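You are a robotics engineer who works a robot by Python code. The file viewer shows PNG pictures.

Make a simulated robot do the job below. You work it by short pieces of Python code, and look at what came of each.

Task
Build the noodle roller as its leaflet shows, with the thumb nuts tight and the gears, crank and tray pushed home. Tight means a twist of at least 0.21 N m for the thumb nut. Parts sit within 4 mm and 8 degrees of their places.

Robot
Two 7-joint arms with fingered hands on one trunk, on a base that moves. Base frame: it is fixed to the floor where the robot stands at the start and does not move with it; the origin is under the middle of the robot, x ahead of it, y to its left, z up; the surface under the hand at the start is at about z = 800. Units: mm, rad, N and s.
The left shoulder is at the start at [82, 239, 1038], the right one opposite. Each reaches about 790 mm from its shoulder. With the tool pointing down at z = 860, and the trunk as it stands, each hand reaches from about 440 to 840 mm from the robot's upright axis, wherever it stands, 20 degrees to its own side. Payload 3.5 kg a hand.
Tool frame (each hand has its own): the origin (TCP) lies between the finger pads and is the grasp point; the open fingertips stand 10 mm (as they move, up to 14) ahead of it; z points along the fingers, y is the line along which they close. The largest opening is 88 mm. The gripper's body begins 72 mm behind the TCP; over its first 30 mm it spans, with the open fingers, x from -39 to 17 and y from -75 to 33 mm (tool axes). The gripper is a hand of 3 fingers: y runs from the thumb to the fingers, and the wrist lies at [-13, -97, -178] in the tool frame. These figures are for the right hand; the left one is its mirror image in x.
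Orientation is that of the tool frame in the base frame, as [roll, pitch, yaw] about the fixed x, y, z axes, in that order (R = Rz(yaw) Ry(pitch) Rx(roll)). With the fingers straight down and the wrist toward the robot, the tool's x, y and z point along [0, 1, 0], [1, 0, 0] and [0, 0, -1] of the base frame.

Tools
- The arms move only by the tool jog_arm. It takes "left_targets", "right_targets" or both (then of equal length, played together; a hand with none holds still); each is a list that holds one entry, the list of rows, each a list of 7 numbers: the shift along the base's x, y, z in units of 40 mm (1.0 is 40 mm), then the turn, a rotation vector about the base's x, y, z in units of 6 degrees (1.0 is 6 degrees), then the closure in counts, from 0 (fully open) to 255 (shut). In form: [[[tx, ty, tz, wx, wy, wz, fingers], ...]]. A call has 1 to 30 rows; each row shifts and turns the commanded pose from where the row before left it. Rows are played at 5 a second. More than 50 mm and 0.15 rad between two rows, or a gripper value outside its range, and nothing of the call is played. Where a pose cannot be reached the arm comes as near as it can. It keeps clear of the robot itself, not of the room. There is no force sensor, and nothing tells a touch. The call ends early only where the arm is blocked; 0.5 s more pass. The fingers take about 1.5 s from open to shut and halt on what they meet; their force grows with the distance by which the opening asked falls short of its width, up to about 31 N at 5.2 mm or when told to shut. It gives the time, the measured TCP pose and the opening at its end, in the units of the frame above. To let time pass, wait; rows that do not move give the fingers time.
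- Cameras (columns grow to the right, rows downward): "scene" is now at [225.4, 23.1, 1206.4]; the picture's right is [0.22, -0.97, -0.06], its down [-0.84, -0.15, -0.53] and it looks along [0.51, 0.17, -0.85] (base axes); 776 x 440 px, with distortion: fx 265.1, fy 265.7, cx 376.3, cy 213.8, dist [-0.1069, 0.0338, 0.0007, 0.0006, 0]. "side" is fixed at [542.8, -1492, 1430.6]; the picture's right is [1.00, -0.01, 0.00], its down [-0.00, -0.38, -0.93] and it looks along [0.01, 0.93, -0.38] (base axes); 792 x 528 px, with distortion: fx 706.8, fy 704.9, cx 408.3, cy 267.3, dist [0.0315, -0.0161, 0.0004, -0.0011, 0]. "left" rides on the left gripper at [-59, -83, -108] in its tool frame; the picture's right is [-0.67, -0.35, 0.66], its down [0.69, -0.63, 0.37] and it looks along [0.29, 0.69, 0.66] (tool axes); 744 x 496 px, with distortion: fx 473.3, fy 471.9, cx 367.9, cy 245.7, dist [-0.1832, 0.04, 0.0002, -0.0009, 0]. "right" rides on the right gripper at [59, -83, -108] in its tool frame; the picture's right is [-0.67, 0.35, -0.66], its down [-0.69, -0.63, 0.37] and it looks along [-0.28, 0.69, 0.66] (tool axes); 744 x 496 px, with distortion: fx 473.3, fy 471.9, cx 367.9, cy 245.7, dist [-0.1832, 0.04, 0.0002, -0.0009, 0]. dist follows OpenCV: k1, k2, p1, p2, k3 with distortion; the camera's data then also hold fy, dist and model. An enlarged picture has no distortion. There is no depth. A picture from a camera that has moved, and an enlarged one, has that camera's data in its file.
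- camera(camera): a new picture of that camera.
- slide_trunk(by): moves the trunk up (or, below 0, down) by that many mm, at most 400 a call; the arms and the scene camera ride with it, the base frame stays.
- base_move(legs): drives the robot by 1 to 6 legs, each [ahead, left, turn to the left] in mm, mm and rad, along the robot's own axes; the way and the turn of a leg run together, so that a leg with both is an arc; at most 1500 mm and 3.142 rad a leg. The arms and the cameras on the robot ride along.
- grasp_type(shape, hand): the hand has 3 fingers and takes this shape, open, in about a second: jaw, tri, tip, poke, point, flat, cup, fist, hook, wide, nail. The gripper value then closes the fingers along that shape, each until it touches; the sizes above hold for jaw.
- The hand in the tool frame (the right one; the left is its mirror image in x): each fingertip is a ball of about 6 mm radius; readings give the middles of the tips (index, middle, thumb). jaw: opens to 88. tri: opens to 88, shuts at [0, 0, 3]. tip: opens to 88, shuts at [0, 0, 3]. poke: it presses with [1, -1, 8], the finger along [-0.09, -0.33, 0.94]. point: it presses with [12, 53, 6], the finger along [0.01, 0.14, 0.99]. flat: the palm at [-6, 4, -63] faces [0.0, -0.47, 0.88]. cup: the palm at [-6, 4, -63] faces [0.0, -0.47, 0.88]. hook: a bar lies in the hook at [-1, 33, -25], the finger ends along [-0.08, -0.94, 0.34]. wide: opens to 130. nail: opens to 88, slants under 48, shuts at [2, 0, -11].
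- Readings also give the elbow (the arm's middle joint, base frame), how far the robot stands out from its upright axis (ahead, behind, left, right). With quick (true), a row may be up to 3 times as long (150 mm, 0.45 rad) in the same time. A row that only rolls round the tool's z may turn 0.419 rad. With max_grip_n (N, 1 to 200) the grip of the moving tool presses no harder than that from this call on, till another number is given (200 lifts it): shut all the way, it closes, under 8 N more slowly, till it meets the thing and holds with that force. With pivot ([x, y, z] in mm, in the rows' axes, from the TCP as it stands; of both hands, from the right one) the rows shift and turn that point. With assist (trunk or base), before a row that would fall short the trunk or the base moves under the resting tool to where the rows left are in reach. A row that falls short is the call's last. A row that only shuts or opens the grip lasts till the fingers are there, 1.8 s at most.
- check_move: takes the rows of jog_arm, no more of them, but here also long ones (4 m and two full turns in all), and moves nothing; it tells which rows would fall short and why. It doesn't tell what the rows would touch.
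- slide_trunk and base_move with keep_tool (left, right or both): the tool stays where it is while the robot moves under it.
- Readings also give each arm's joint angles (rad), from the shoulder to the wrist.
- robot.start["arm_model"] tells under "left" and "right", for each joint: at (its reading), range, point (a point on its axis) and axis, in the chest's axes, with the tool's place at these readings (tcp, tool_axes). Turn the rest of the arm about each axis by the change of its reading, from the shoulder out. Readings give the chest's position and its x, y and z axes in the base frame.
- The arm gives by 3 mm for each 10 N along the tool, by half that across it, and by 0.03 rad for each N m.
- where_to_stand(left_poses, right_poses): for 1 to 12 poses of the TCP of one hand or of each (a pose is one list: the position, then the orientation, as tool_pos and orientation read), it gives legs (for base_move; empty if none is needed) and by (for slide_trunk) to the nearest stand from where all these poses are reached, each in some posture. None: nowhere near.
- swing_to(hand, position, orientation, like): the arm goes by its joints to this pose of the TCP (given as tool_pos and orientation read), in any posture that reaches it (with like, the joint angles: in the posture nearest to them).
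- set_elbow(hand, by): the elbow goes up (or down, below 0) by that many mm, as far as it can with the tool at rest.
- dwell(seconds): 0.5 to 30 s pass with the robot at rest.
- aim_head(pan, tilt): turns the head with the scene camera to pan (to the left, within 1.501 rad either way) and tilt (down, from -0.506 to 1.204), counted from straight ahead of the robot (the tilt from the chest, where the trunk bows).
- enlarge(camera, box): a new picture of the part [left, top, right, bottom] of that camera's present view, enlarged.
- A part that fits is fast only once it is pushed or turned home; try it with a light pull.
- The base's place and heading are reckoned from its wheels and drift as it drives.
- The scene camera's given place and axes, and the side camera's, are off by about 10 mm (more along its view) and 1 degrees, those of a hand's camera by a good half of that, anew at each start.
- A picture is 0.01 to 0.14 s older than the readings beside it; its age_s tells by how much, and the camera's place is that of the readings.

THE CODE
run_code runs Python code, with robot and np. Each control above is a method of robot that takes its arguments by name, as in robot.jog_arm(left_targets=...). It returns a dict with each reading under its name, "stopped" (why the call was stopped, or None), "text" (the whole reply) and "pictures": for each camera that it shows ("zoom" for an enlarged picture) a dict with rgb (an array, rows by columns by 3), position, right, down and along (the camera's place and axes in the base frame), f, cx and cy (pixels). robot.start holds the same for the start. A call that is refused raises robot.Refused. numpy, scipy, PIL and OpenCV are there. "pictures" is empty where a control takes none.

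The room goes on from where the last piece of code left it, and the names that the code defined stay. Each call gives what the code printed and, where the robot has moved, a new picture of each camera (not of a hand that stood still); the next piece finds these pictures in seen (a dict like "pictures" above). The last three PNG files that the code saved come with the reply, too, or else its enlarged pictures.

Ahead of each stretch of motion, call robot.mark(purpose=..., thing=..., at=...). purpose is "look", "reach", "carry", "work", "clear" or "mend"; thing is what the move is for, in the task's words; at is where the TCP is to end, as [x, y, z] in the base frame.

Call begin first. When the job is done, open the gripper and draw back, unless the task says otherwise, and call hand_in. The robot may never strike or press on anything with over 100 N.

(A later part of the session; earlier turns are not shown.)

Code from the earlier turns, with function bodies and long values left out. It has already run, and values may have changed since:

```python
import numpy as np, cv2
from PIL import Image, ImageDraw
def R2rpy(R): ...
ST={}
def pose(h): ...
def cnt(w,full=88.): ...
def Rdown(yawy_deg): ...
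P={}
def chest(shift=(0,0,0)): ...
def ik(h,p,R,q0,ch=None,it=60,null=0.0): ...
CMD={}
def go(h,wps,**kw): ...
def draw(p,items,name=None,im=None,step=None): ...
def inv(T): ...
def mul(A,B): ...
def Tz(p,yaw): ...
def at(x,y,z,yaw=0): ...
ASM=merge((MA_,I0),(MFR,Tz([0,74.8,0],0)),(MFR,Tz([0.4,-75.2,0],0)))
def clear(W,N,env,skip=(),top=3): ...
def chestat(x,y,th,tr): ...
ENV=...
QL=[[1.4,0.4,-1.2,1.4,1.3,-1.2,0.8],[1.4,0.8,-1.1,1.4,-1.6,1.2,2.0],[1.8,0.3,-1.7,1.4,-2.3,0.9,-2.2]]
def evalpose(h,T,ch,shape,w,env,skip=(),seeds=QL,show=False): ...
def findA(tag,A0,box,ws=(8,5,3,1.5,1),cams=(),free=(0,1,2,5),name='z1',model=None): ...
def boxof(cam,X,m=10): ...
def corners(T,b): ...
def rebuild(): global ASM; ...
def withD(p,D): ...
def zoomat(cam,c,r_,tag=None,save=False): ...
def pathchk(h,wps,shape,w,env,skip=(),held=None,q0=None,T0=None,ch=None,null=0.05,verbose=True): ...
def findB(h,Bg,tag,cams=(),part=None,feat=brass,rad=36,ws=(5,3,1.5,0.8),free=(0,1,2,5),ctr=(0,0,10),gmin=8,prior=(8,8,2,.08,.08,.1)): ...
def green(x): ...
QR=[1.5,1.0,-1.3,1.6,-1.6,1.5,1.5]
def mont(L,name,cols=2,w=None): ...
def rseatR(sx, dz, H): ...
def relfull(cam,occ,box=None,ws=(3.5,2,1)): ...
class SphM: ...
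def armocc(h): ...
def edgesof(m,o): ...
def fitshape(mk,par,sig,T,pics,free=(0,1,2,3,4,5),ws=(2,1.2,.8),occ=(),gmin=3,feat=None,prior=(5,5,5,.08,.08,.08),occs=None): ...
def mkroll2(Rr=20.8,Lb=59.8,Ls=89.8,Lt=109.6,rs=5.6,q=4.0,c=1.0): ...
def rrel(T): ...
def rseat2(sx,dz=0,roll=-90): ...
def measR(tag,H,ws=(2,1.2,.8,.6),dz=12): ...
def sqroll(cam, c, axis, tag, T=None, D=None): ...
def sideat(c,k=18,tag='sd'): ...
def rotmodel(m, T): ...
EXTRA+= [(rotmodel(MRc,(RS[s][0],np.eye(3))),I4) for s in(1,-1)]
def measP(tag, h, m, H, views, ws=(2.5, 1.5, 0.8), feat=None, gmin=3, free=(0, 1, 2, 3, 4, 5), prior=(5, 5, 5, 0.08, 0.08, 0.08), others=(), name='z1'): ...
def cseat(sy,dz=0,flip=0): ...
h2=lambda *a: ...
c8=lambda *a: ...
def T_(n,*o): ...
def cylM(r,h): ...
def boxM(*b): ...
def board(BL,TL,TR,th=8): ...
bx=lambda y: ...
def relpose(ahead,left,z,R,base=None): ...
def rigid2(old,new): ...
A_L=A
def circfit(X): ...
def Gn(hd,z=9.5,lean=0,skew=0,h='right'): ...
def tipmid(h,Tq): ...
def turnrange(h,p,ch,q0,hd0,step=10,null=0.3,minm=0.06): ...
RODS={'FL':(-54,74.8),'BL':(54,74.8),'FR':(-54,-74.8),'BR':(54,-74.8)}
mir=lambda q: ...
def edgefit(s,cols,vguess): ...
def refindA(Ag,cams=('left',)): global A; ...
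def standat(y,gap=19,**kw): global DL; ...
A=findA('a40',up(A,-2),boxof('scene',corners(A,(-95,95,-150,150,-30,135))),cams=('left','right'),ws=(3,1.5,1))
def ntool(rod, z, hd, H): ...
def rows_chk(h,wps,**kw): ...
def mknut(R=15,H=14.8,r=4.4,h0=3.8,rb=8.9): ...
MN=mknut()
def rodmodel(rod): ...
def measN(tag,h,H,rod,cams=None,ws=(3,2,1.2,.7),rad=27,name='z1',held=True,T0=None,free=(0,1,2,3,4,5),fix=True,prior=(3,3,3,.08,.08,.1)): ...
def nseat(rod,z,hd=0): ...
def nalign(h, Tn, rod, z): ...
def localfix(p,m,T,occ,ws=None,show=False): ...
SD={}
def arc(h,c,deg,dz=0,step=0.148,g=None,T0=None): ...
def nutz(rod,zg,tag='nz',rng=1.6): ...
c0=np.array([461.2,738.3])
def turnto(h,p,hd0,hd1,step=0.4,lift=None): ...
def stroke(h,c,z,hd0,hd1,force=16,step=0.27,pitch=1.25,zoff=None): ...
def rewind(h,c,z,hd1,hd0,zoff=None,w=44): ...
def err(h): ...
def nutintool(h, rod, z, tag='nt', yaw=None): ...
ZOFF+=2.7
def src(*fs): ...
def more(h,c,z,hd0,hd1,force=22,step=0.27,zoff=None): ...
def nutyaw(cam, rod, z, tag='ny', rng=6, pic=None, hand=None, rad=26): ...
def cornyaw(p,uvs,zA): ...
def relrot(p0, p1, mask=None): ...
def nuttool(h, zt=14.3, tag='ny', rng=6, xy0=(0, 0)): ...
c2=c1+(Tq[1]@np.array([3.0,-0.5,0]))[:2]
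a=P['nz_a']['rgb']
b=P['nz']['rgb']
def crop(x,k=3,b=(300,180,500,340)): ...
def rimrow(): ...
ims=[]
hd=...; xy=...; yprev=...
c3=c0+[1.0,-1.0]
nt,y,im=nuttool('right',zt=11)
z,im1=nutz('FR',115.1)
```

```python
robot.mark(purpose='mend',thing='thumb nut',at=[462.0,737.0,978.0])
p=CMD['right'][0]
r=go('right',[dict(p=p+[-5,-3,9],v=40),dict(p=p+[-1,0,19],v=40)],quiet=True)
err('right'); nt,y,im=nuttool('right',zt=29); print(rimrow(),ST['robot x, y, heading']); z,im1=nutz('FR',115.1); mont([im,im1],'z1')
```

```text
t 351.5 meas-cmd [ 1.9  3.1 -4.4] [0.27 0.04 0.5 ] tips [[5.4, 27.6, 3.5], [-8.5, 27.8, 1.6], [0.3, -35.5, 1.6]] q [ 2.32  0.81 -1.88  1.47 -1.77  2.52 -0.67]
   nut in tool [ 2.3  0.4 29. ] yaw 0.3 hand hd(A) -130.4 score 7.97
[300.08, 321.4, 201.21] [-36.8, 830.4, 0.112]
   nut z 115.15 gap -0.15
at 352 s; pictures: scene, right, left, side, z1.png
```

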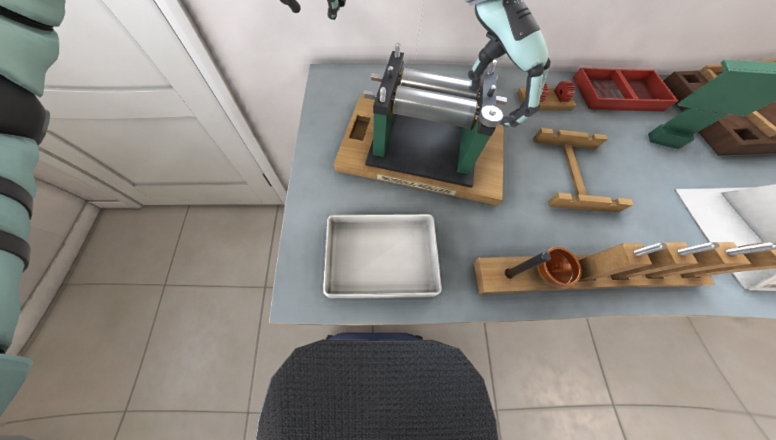

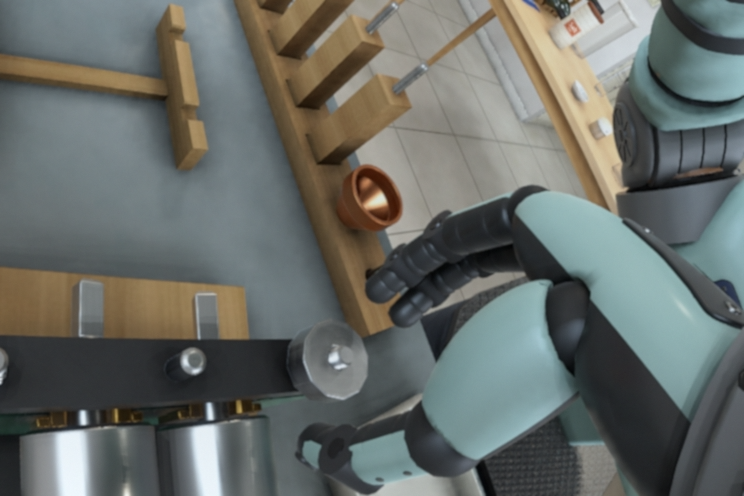

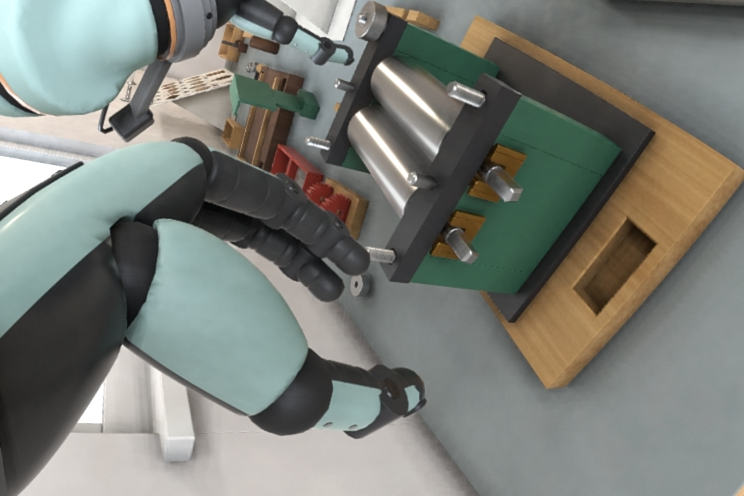

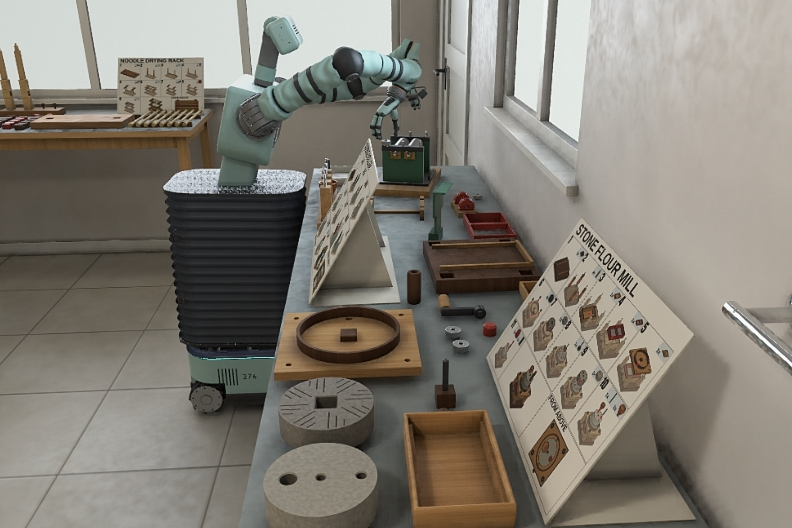

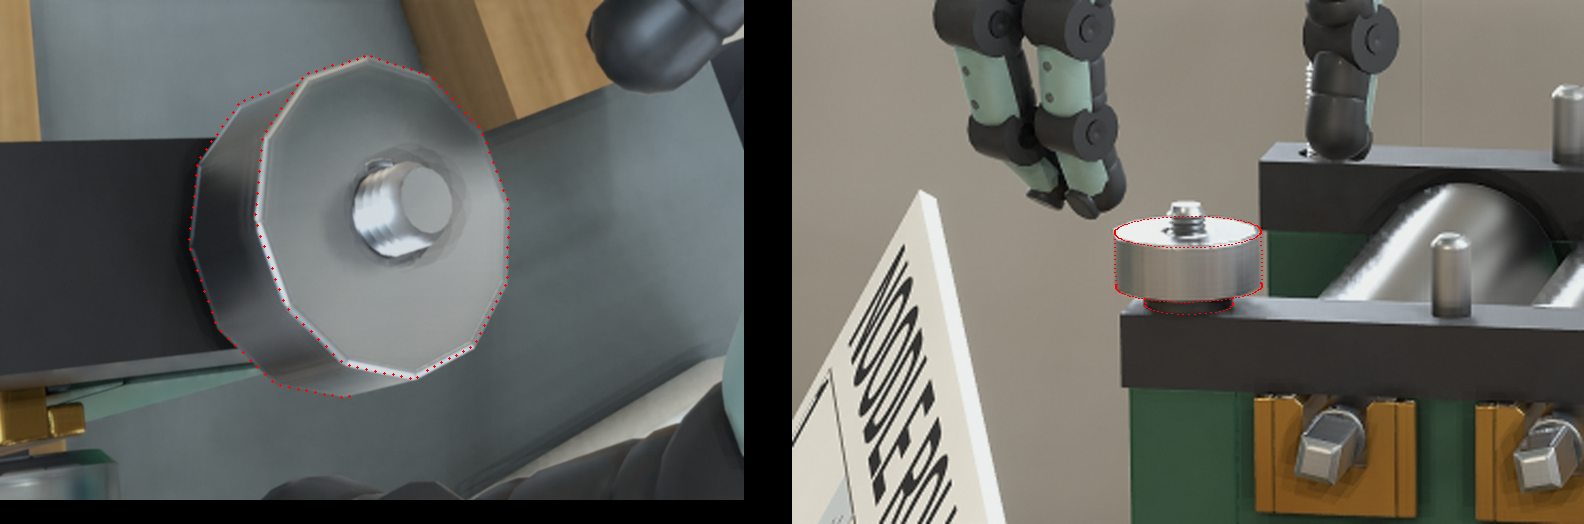

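```python
robot.mark(purpose='reach',thing='thumb nut',at=[463.0,737.0,960.0])
Tq=pose('right'); pc=CMD['right'][0]+Tq[1]@np.array([3.0,-0.2,18.0]); print(pc)
r=go('right',[dict(p=pc,R=Rdown(222),v=50,g=cnt(46))],quiet=True)
err('right'); nt,y,im=nuttool('right',zt=11); print(rimrow()); z,im1=nutz('FR',115.1); mont([im,im1],'z1')
```

```text
[463.36  735.308 966.139]
   t 352.4 meas-cmd [ 0.  -0.6 -3.5] [0.31 0.08 0.5 ] tips [[4.8, 28.9, 2.6], [-8.9, 29.0, 2.5], [0.0, -30.8, 2.3]] q [ 2.25  0.8  -1.86  1.47 -1.77  2.45 -0.62]
   nut in tool [-1.  -0.5 11.5] yaw 0.3 hand hd(A) -130.4 score 8.10
[300.07, 321.52, 201.22]
   nut z 115.10 gap -0.20
at 352 s; pictures: scene, right, side, z1.png
```

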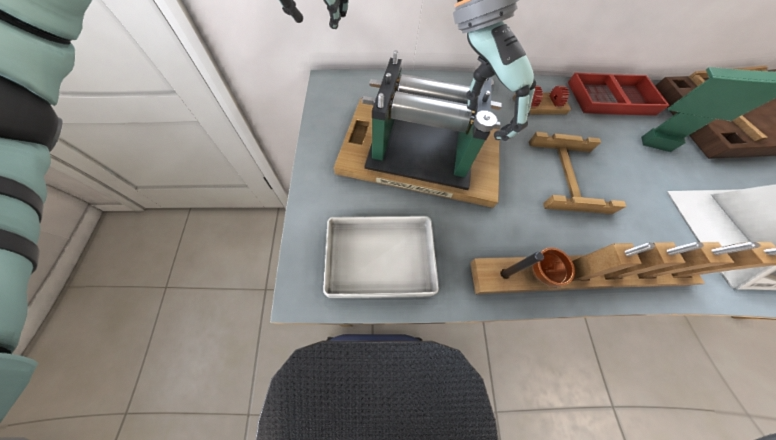

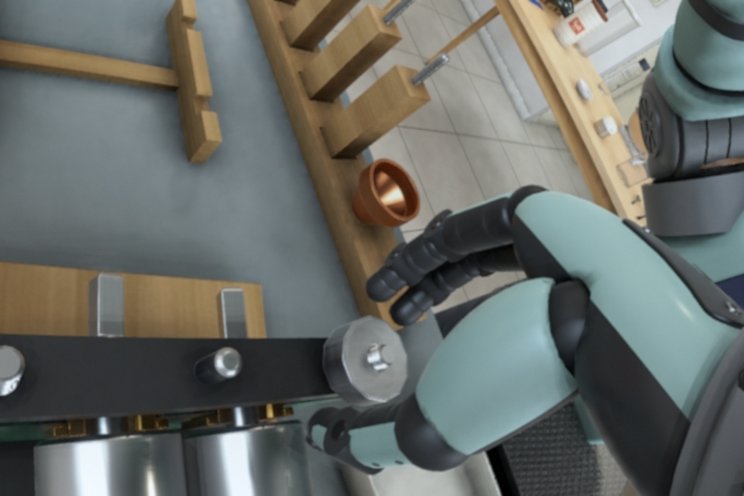

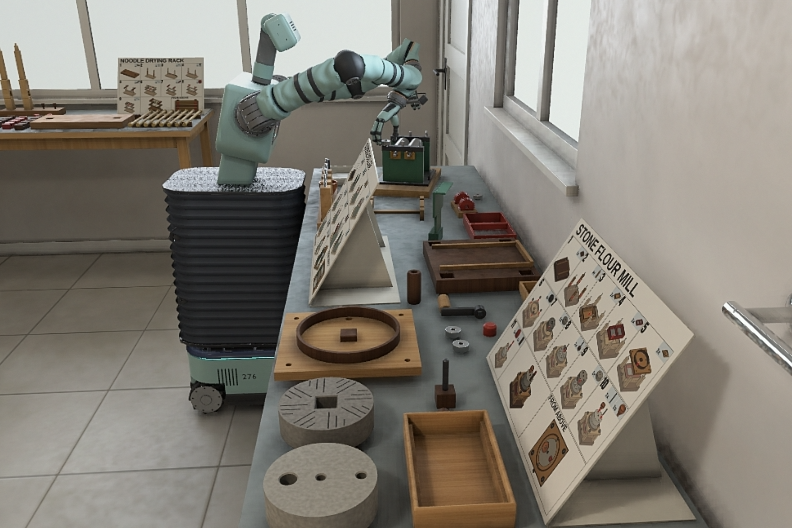

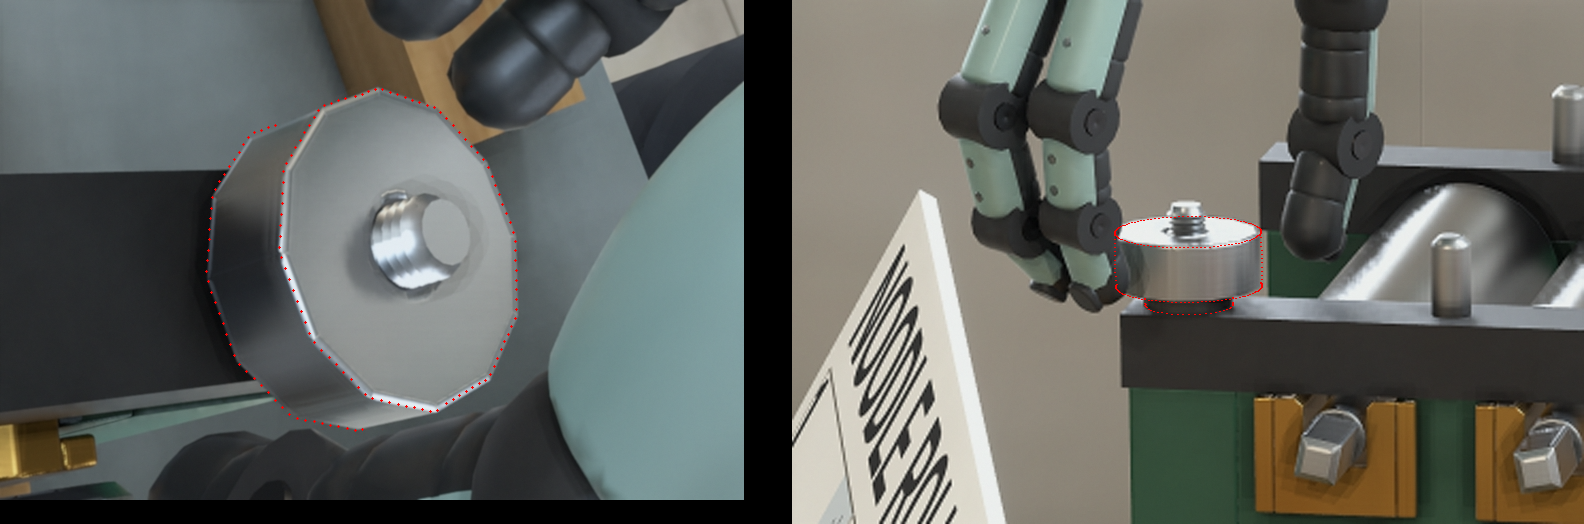

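```python
robot.mark(purpose='work',thing='thumb nut',at=[463.0,735.0,960.0])
pc=pc+[0,0,-1.8]
r=go('right',[dict(p=pc,R=Rdown(222),v=50),dict(g=255,gnow=True)],max_grip_n=27,quiet=True)
err('right'); nt,yprev,im=nuttool('right',zt=10,xy0=(-1,0)); ims=[im]; hd=222
for k in range(3):
    hd-=12; r=go('right',[dict(p=pc,R=Rdown(hd),w=.46,v=140)],quick=True,quiet=True); err('right')
    nt,y,im=nuttool('right',zt=10,xy0=tuple(nt[:2])); ims.append(im); d=(yprev-y+6)%30-6; yprev=y; print('  hd',hd,'nut turned %.1f'%d,rimrow())
    if d<3 and k>0: break
mont(ims,'z1')
```

```text
t 354.2 meas-cmd [ 0.8 -1.4 -3.7] [0.31 0.08 0.5 ] tips [[5.2, 14.4, 3.1], [-10.6, 17.1, 2.9], [0.2, -17.9, 2.4]] q [ 2.24  0.8  -1.86  1.47 -1.77  2.45 -0.62]
   nut in tool [-0.8 -1.7  9.1] yaw 1.1 hand hd(A) -130.4 score 5.19
   t 354.9 meas-cmd [ 0.3 -1.3 -4.2] [0.02 0.19 0.47] tips [[8.9, 12.5, 3.3], [-10.6, 17.1, 2.9], [-2.8, -18.1, 1.7]] q [ 2.19  0.83 -1.81  1.44 -1.72  2.45 -0.43]
   nut in tool [-1.2 -1.   9.3] yaw 0.9 hand hd(A) -142.4 score 5.48
  hd 210 nut turned 0.2 [301.04, 322.65, 201.21]
   t 355.6 meas-cmd [ 1.3 -3.8 -5.2] [0.01 0.16 0.44] tips [[6.3, 11.6, 1.7], [-10.4, 18.3, 3.9], [2.5, -14.6, 1.0]] q [ 2.13  0.87 -1.74  1.41 -1.66  2.43 -0.22]
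   nut in tool [-2.5 -0.   9.5] yaw 0.0 hand hd(A) -154.7 score 4.77
  hd 198 nut turned 0.9 [301.18, 322.59, 201.24]
at 356 s; pictures: scene, right, side, z1.png
```

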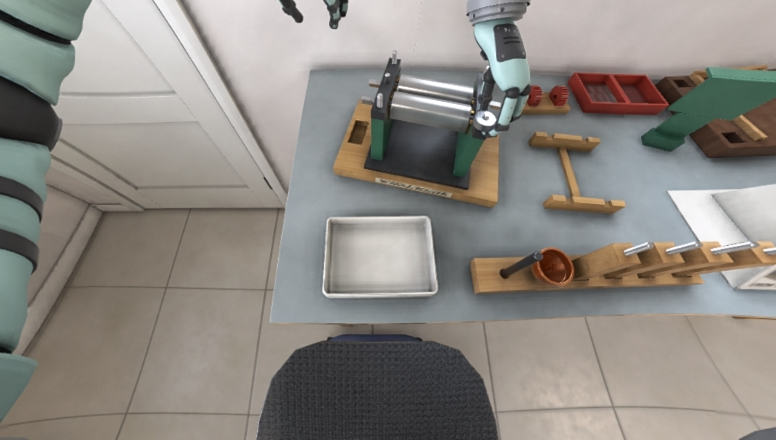

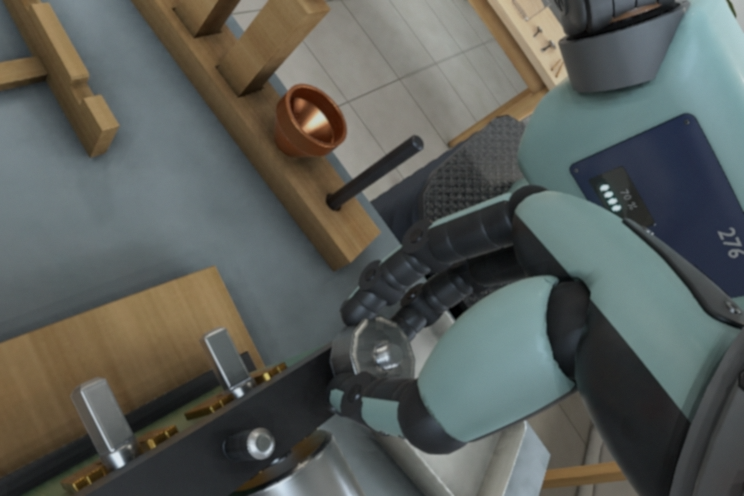

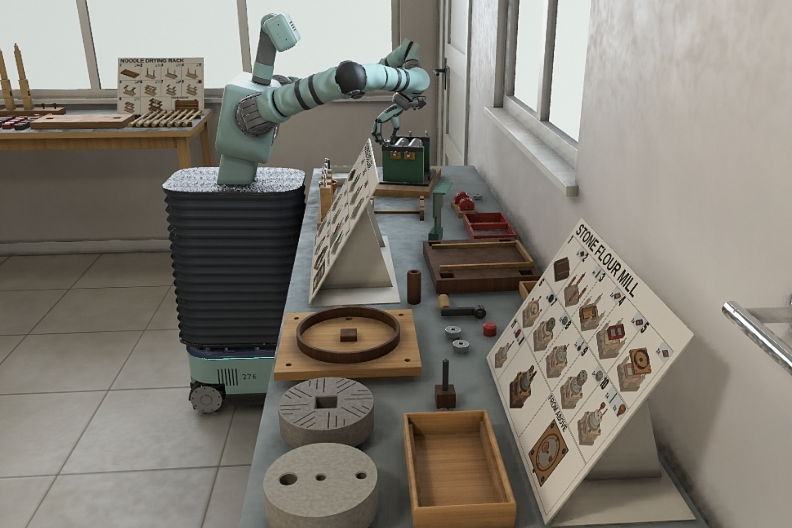

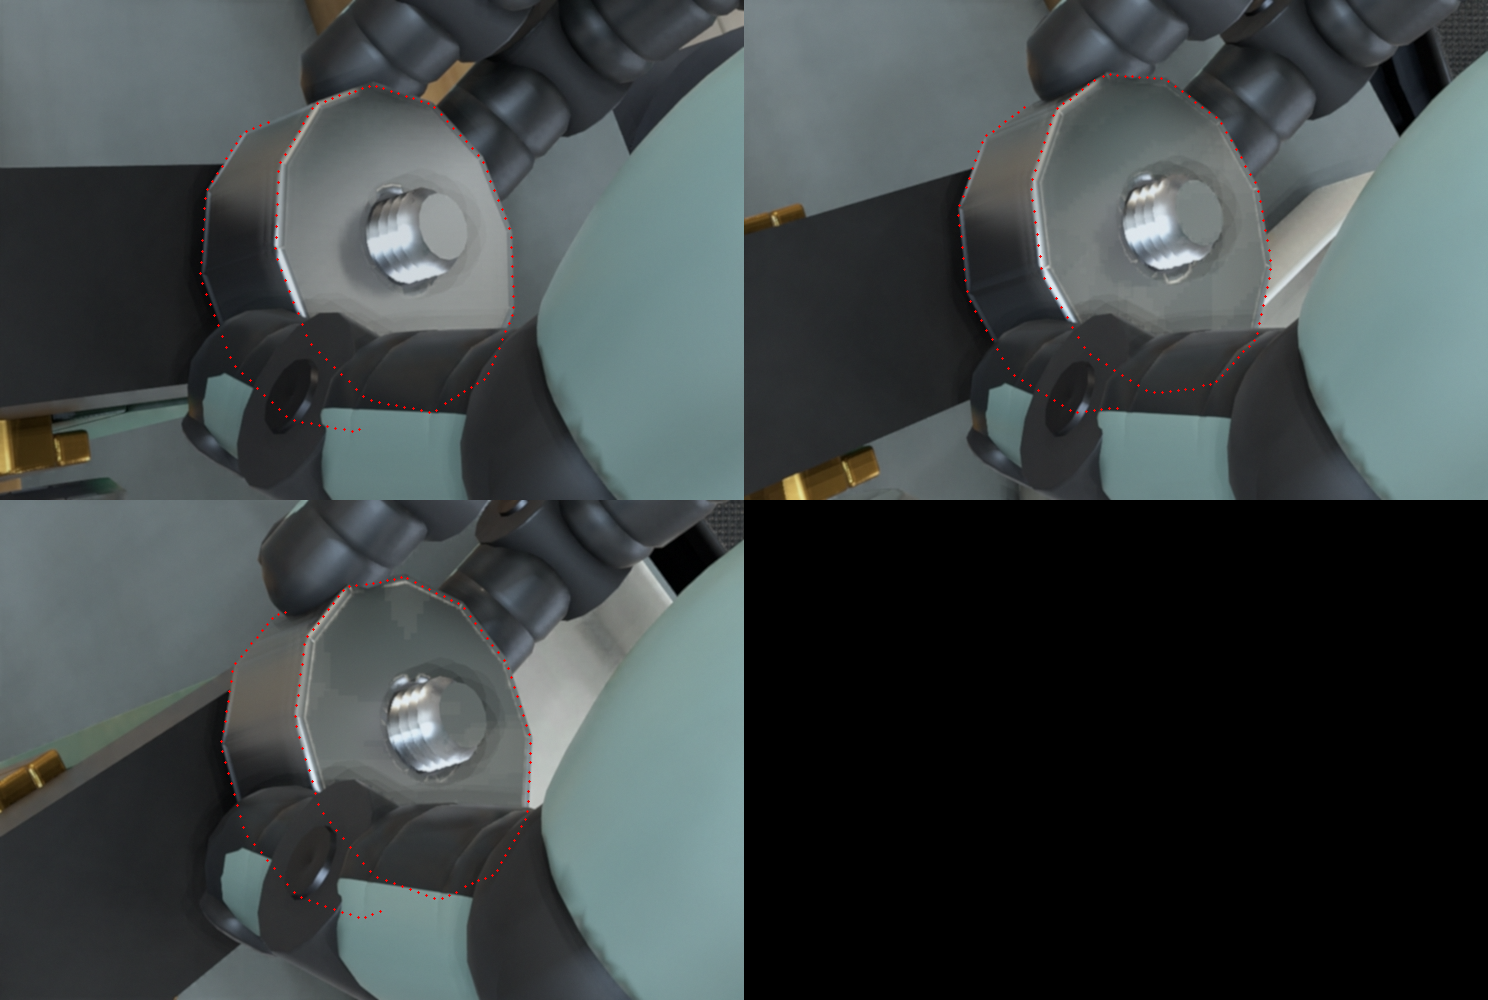

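```python
r=go('right',[dict(p=pc+[0,0,-.3],R=Rdown(hd-7),w=.46,v=140,g=255,gnow=True),dict(p=pc+[0,0,-.5],R=Rdown(hd-16),w=.46,v=140)],max_grip_n=200,quick=True,quiet=True); hd-=16; err('right')
nt,y,im=nuttool('right',zt=10,xy0=tuple(nt[:2])); d=(yprev-y+6)%30-6; yprev=y; print('  hd',hd,'nut turned %.1f'%d,rimrow())
z,im1=nutz('FR',115.1); mont([im,im1],'z1')
```

```text
t 356.4 meas-cmd [-4.1 -8.8 -5.5] [-0.29  0.19  0.62] tips [[4.4, 6.9, 0.4], [-7.8, 13.7, 3.1], [10.9, 9.7, -8.3]] q [ 2.04  0.93 -1.62  1.42 -1.56  2.34  0.11]
   nut in tool [-7.7 -3.4  9.2] yaw 0.2 hand hd(A) -170.3 score 5.72
  hd 182 nut turned -0.2 [301.22, 322.35, 209.2]
   nut z 115.15 gap -0.15
at 357 s; pictures: scene, right, side, z1.png
```

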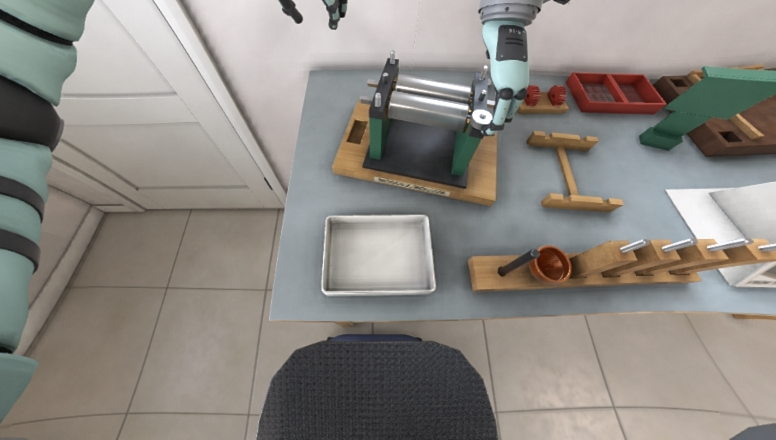

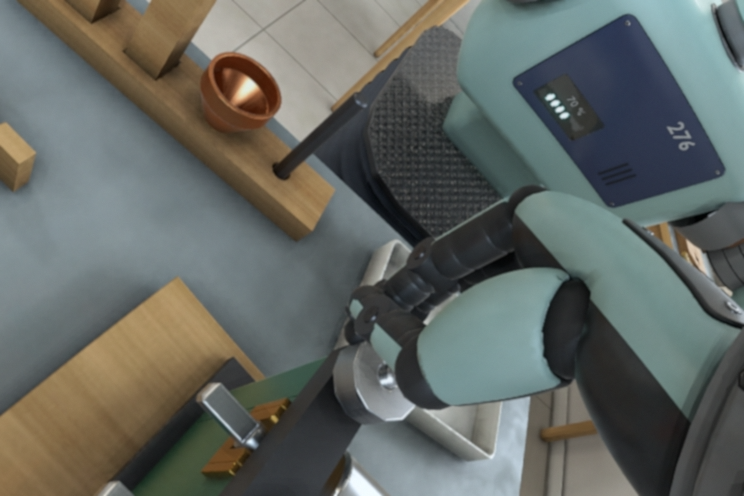

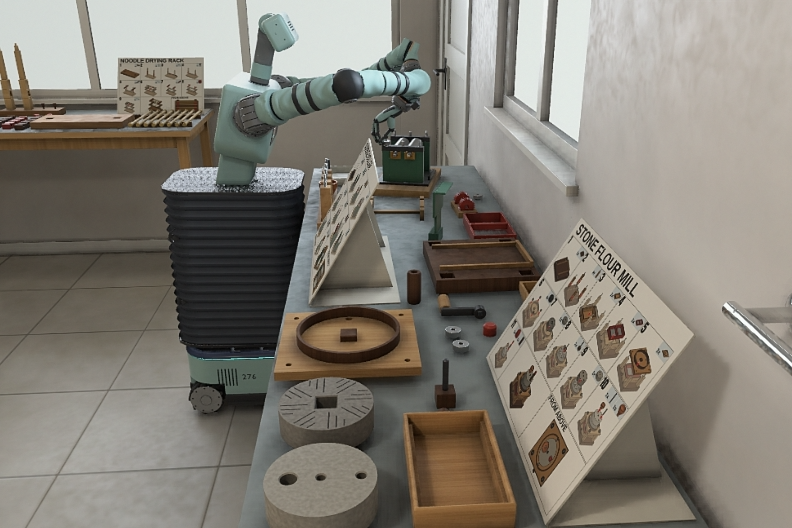

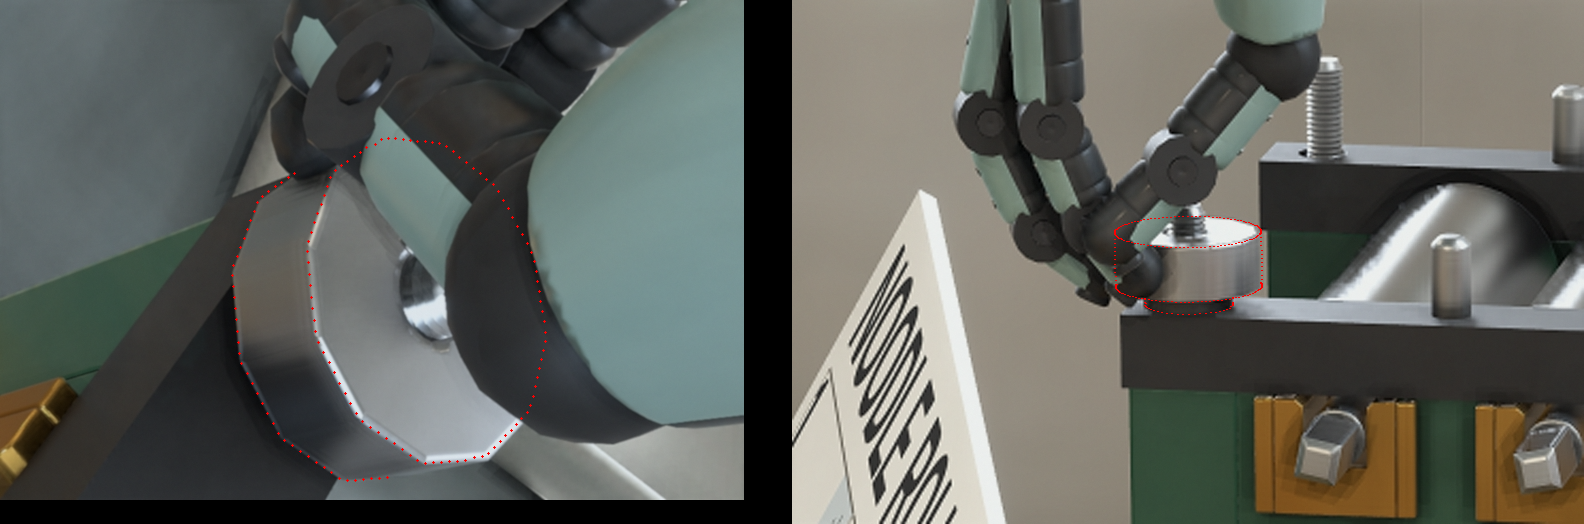

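```python
robot.mark(purpose='clear',thing='thumb nut',at=[463.0,733.0,1005.0])
r=go('right',[dict(p=pc+[-3,-7,4],v=40,g=cnt(20)),dict(p=pc+[-3,-9,14],v=40,g=cnt(40)),dict(p=pc+[0,-6,45],R=Rdown(hd-10),v=90,g=cnt(44))],max_grip_n=16,quiet=True)
err('right'); z,im1=nutz('FR',115.1); print(rimrow(),ST['robot x, y, heading'])
nt,y,im=nuttool('right',zt=55,xy0=(-5,0),rng=8); mont([im,im1],'z1')
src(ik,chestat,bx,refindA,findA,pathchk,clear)
```

```text
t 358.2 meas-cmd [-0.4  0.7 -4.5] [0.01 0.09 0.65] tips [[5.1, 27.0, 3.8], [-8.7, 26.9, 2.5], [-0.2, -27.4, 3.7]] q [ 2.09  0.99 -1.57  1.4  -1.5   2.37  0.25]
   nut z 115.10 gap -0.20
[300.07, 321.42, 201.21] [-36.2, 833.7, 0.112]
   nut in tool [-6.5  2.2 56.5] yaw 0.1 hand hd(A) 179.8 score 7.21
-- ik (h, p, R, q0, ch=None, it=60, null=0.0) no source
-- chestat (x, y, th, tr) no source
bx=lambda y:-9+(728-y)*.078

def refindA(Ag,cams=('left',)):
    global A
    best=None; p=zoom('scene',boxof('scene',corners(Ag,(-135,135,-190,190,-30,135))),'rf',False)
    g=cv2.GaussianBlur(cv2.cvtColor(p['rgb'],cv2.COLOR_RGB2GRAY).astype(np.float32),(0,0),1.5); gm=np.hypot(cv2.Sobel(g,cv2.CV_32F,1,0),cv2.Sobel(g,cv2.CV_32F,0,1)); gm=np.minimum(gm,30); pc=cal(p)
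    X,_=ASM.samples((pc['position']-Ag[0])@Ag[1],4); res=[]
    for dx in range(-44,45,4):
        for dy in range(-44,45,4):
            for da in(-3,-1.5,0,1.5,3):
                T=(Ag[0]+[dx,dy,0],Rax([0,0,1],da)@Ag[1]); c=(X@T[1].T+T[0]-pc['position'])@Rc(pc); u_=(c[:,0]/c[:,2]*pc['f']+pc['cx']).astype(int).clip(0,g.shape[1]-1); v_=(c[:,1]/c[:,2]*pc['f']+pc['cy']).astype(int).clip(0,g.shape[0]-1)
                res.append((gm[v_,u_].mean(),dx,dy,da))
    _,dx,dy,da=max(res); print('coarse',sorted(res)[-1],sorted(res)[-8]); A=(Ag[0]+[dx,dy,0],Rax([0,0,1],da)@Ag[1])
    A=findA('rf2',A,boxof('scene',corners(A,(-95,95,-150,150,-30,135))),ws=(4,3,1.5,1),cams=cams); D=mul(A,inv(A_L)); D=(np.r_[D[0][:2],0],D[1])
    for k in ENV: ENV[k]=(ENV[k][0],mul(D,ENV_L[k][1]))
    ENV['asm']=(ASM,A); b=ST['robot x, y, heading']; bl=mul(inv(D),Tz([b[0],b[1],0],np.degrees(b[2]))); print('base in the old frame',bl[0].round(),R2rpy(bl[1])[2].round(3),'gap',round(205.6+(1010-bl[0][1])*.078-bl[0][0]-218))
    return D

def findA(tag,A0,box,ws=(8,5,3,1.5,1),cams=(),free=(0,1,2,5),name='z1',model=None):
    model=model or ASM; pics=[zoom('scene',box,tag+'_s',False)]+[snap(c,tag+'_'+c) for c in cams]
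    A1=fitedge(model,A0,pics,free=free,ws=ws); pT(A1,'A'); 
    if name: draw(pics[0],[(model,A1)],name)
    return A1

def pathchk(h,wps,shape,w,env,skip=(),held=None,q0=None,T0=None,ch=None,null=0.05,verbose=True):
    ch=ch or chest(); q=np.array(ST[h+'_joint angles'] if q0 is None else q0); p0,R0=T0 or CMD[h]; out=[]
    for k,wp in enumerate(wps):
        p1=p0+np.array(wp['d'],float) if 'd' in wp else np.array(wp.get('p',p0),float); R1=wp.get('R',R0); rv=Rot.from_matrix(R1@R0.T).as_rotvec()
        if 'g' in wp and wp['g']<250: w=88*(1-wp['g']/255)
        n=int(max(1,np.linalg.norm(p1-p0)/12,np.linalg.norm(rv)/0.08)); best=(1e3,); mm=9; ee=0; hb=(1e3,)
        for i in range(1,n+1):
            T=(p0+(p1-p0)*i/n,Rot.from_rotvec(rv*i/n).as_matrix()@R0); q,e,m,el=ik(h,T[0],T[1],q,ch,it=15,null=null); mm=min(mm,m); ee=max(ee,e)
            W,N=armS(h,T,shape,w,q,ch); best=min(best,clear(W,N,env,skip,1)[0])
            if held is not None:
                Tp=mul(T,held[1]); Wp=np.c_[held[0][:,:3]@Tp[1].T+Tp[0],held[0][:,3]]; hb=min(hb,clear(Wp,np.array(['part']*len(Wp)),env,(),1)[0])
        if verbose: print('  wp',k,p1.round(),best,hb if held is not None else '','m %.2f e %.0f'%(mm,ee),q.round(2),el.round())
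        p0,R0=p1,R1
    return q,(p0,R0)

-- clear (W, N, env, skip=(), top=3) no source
at 358 s; pictures: scene, right, side, z1.png
```

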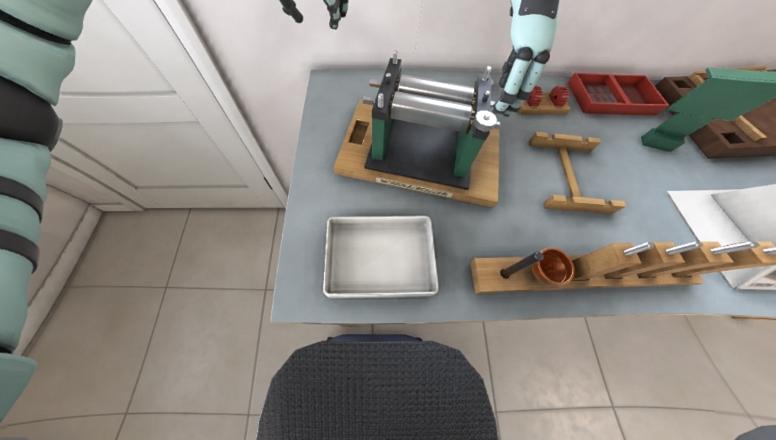

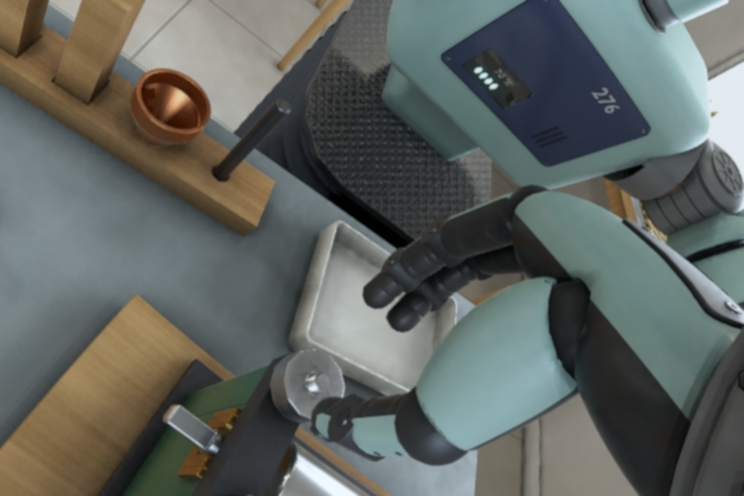

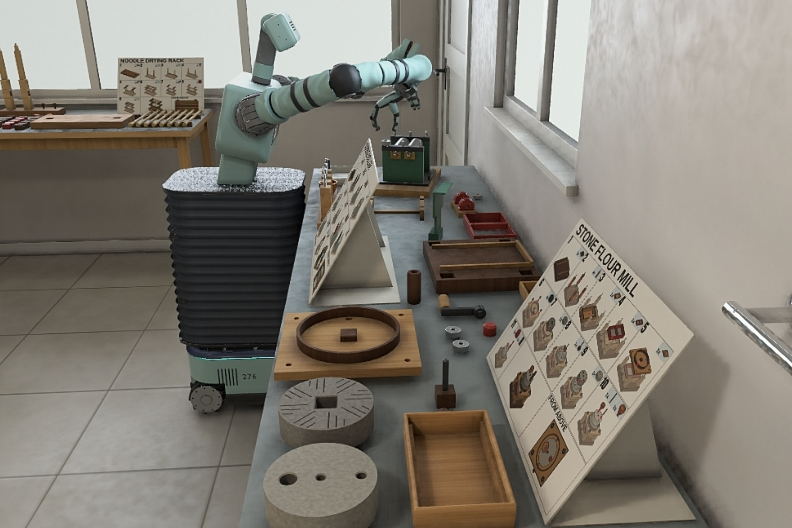

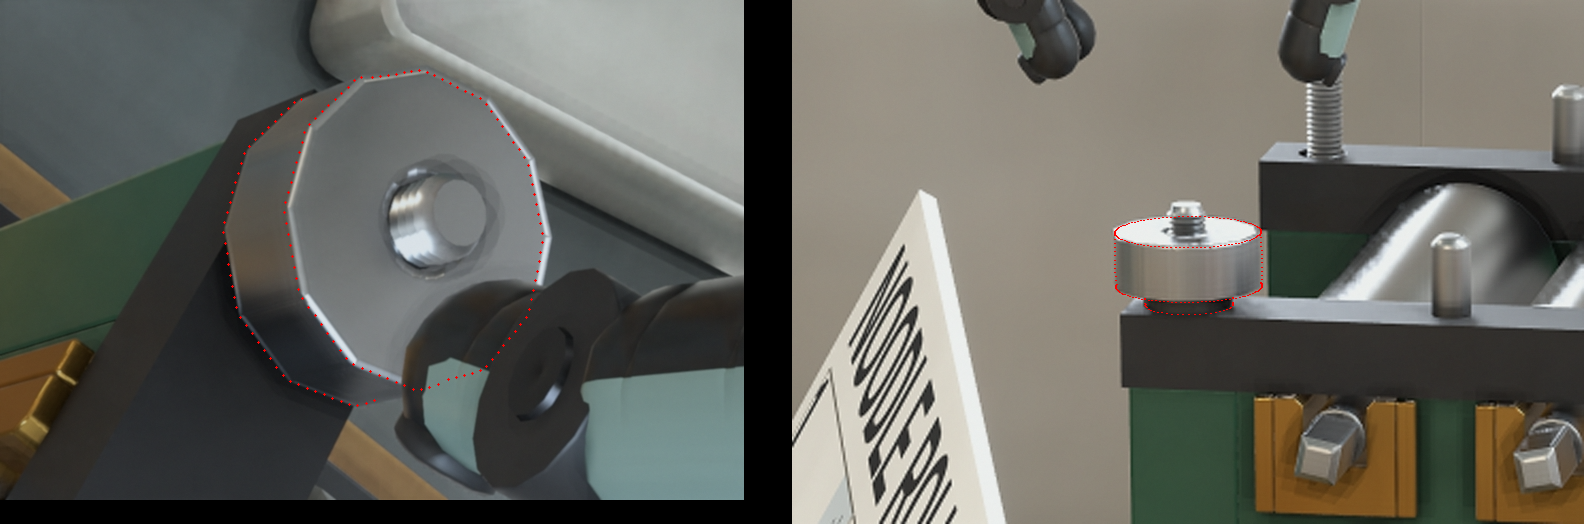

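```python
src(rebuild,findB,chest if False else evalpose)
print(type(EXTRA),len(EXTRA),QL if len(QL)<4 else QL[:2],QR)
for rod in('BR','BL','FL'):
    pr=nseat(rod,117)[0]+[0,0,11]
    for yo in (700,830,950):
        D=mul(A,inv(A_L)); t=mul(D,Tz([205.6+(1010-yo)*.078-218-19,yo,0],np.degrees(.078)))
        out=[]
        for tr in (-60,16,100,180):
            ch=chestat(t[0][0],t[0][1],R2rpy(t[1])[2],tr)
            out.append((tr,turnrange('right',pr,ch,np.array([2.31,1.4,-1.86,2.27,-2.05,1.02,-2.37]),390,step=15,null=.3),turnrange('right',pr,ch,np.array(QL[0])*np.array([1,1,1,1,1,1,1]),0,step=15)))
        print(rod,yo,out)
```

```text
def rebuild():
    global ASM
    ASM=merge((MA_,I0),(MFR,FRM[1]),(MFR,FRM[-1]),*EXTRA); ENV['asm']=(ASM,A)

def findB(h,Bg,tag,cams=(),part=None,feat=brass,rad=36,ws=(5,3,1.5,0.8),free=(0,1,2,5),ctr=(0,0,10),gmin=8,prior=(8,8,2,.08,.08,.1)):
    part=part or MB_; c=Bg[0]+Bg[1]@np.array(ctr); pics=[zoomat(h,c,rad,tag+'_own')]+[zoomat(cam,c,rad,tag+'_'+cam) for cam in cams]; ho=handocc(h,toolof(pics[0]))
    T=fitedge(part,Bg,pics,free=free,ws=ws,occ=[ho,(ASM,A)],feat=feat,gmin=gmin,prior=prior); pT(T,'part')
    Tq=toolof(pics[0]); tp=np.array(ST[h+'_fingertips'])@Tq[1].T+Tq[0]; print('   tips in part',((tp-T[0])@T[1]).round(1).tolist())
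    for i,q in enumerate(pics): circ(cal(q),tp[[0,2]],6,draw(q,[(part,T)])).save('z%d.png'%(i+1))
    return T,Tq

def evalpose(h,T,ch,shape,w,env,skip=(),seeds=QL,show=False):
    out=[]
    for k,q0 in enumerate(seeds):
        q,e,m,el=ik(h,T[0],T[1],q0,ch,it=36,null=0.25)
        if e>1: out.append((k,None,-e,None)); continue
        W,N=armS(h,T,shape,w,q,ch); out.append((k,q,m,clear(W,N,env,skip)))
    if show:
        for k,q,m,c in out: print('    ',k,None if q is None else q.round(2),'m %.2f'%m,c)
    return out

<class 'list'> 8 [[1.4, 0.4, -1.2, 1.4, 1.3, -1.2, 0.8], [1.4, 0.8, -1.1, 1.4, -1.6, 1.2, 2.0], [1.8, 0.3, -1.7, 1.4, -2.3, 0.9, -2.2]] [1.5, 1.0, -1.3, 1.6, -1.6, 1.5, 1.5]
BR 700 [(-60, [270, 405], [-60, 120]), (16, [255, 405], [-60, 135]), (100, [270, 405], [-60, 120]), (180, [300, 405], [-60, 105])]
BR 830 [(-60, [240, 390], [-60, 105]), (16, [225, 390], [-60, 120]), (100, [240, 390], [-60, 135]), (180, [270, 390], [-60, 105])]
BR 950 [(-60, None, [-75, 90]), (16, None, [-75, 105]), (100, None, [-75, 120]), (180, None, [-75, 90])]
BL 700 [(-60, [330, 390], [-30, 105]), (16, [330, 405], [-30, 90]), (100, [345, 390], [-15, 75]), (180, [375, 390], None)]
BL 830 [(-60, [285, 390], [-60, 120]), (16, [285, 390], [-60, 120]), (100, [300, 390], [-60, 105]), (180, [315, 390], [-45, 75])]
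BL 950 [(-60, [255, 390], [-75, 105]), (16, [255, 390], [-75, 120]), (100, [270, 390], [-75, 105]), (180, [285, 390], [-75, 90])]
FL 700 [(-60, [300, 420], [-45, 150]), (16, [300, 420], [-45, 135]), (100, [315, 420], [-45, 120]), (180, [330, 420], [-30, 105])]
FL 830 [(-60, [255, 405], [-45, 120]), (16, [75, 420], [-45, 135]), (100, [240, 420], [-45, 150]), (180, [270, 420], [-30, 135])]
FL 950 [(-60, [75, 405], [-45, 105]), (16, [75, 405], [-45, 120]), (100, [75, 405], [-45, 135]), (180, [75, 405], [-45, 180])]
at 358 s; pictures: none, as the robot has not moved
```

```python
EXTRA.append((MN,mul(inv(A),nseat('FR',115.1,0)))); rebuild()
A=findA('fa',A,boxof('scene',corners(A,(-95,95,-150,150,-30,135))),ws=(3,2,1,.7),cams=('left',),name='z2'); ENV['asm']=(ASM,A)
D=mul(A,inv(A_L)); g=mul(D,Tz([767,624,802],0))[0]; print(g, 'table z',A[0][2]-30.5)
ps=withD(sideat(g+[0,0,8],25,'nD_s'),mul(A,SD['rel'])); pl=zoomat('left',g+[0,0,8],45,'nD_l'); pc_=zoomat('scene',g+[0,0,8],60,'nD_c')
Tn=Tz(g,0)
mont([draw(q,[(MN,Tn)]) for q in (ps,pl,pc_)],'z1')
```

```text
edges: ['fa_s n1060 in0.64', 'fa_left n1116 in0.76']
A [524.6 806.  831.9] rpy deg [ 0.  0. -7.]
[753.771 647.822 801.379] table z 801.4074625369179
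at 358 s; pictures: z2.png, z1.png
```

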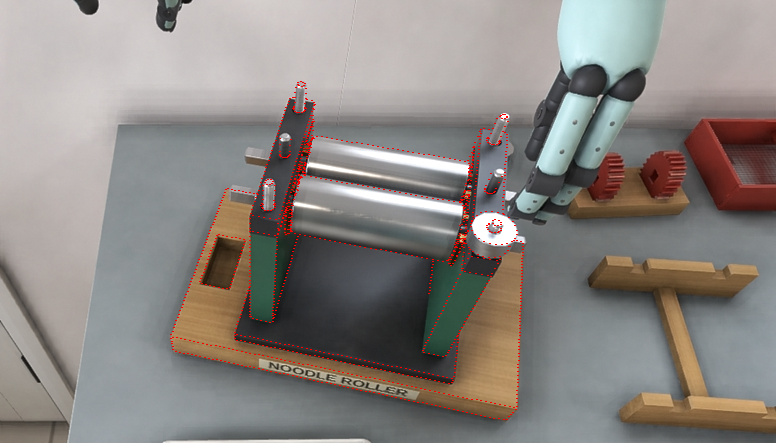

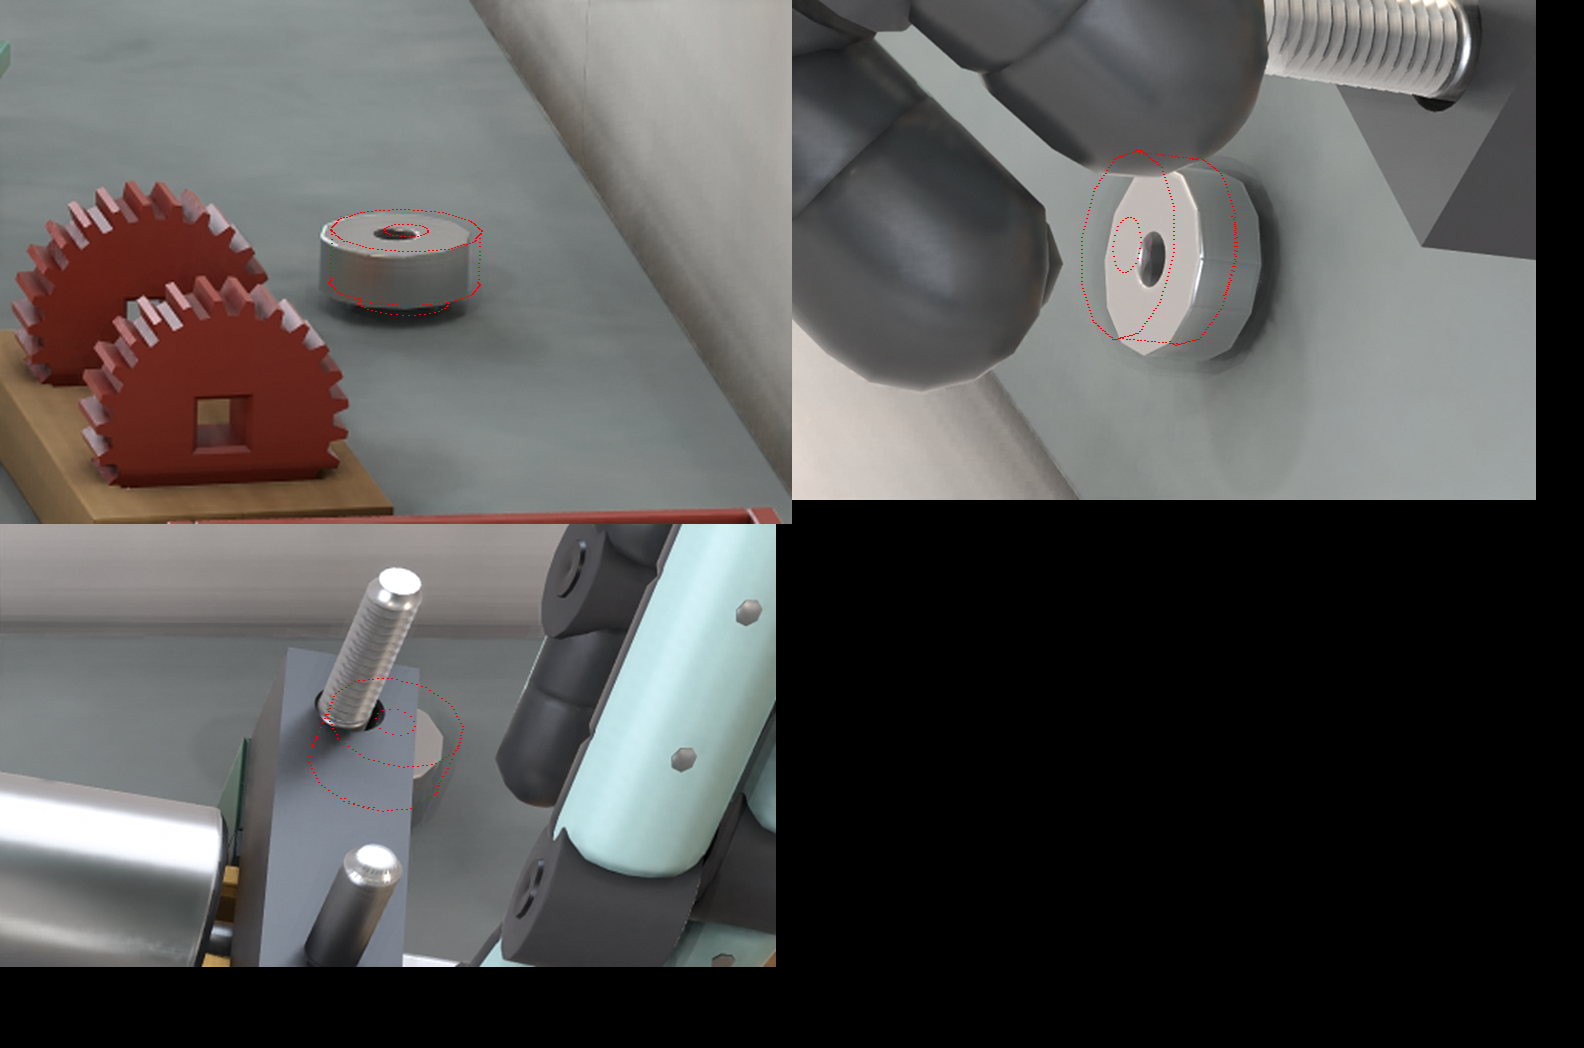

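```python
ND=Tz([751.3,649.5,800.8],0); ch=chest()
qp=np.array([2.31,1.4,-1.86,2.27,-2.05,1.02,-2.37]); print(list(ENV.keys()))
for hd in(-40,-20,0,20):
    for lean in(0,12,-12):
        T=mul(ND,Gn(hd,10,lean)); print(hd,lean,T[1][:,2].round(2)); evalpose('right',T,ch,'jaw',40,ENV,skip=('table',),seeds=[qp,QL[0]],show=True)
```

```text
['asm', 'table', 'wall', 'sill', 'nutD', 'gears', 'posts', 'spindle', 'leaflet', 'tray', 'cradle', 'guard', 'mleaf', 'nutA', 'nutB', 'redcap', 'tube', 'mspin', 'stone1', 'stone2', 'drawer', 'plate', 'mbase', 'hopper', 'crank']
-40 0 [ 0.  0. -1.]
Traceback (most recent call last):
  File "code221", line 5, in <module>
    T=mul(ND,Gn(hd,10,lean)); print(hd,lean,T[1][:,2].round(2)); evalpose('right',T,ch,'jaw',40,ENV,skip=('table',),seeds=[qp,QL[0]],show=True)
                                                                 ~~~~~~~~^^^^^^^^^^^^^^^^^^^^^^^^^^^^^^^^^^^^^^^^^^^^^^^^^^^^^^^^^^^^^^^^^^^^^^
  File "code71", line 14, in evalpose
    W,N=armS(h,T,shape,w,q,ch); out.append((k,q,m,clear(W,N,env,skip)))
                                                  ~~~~~^^^^^^^^^^^^^^
ValueError: too many values to unpack (expected 2)
at 358 s; pictures: none, as the robot has not moved
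```

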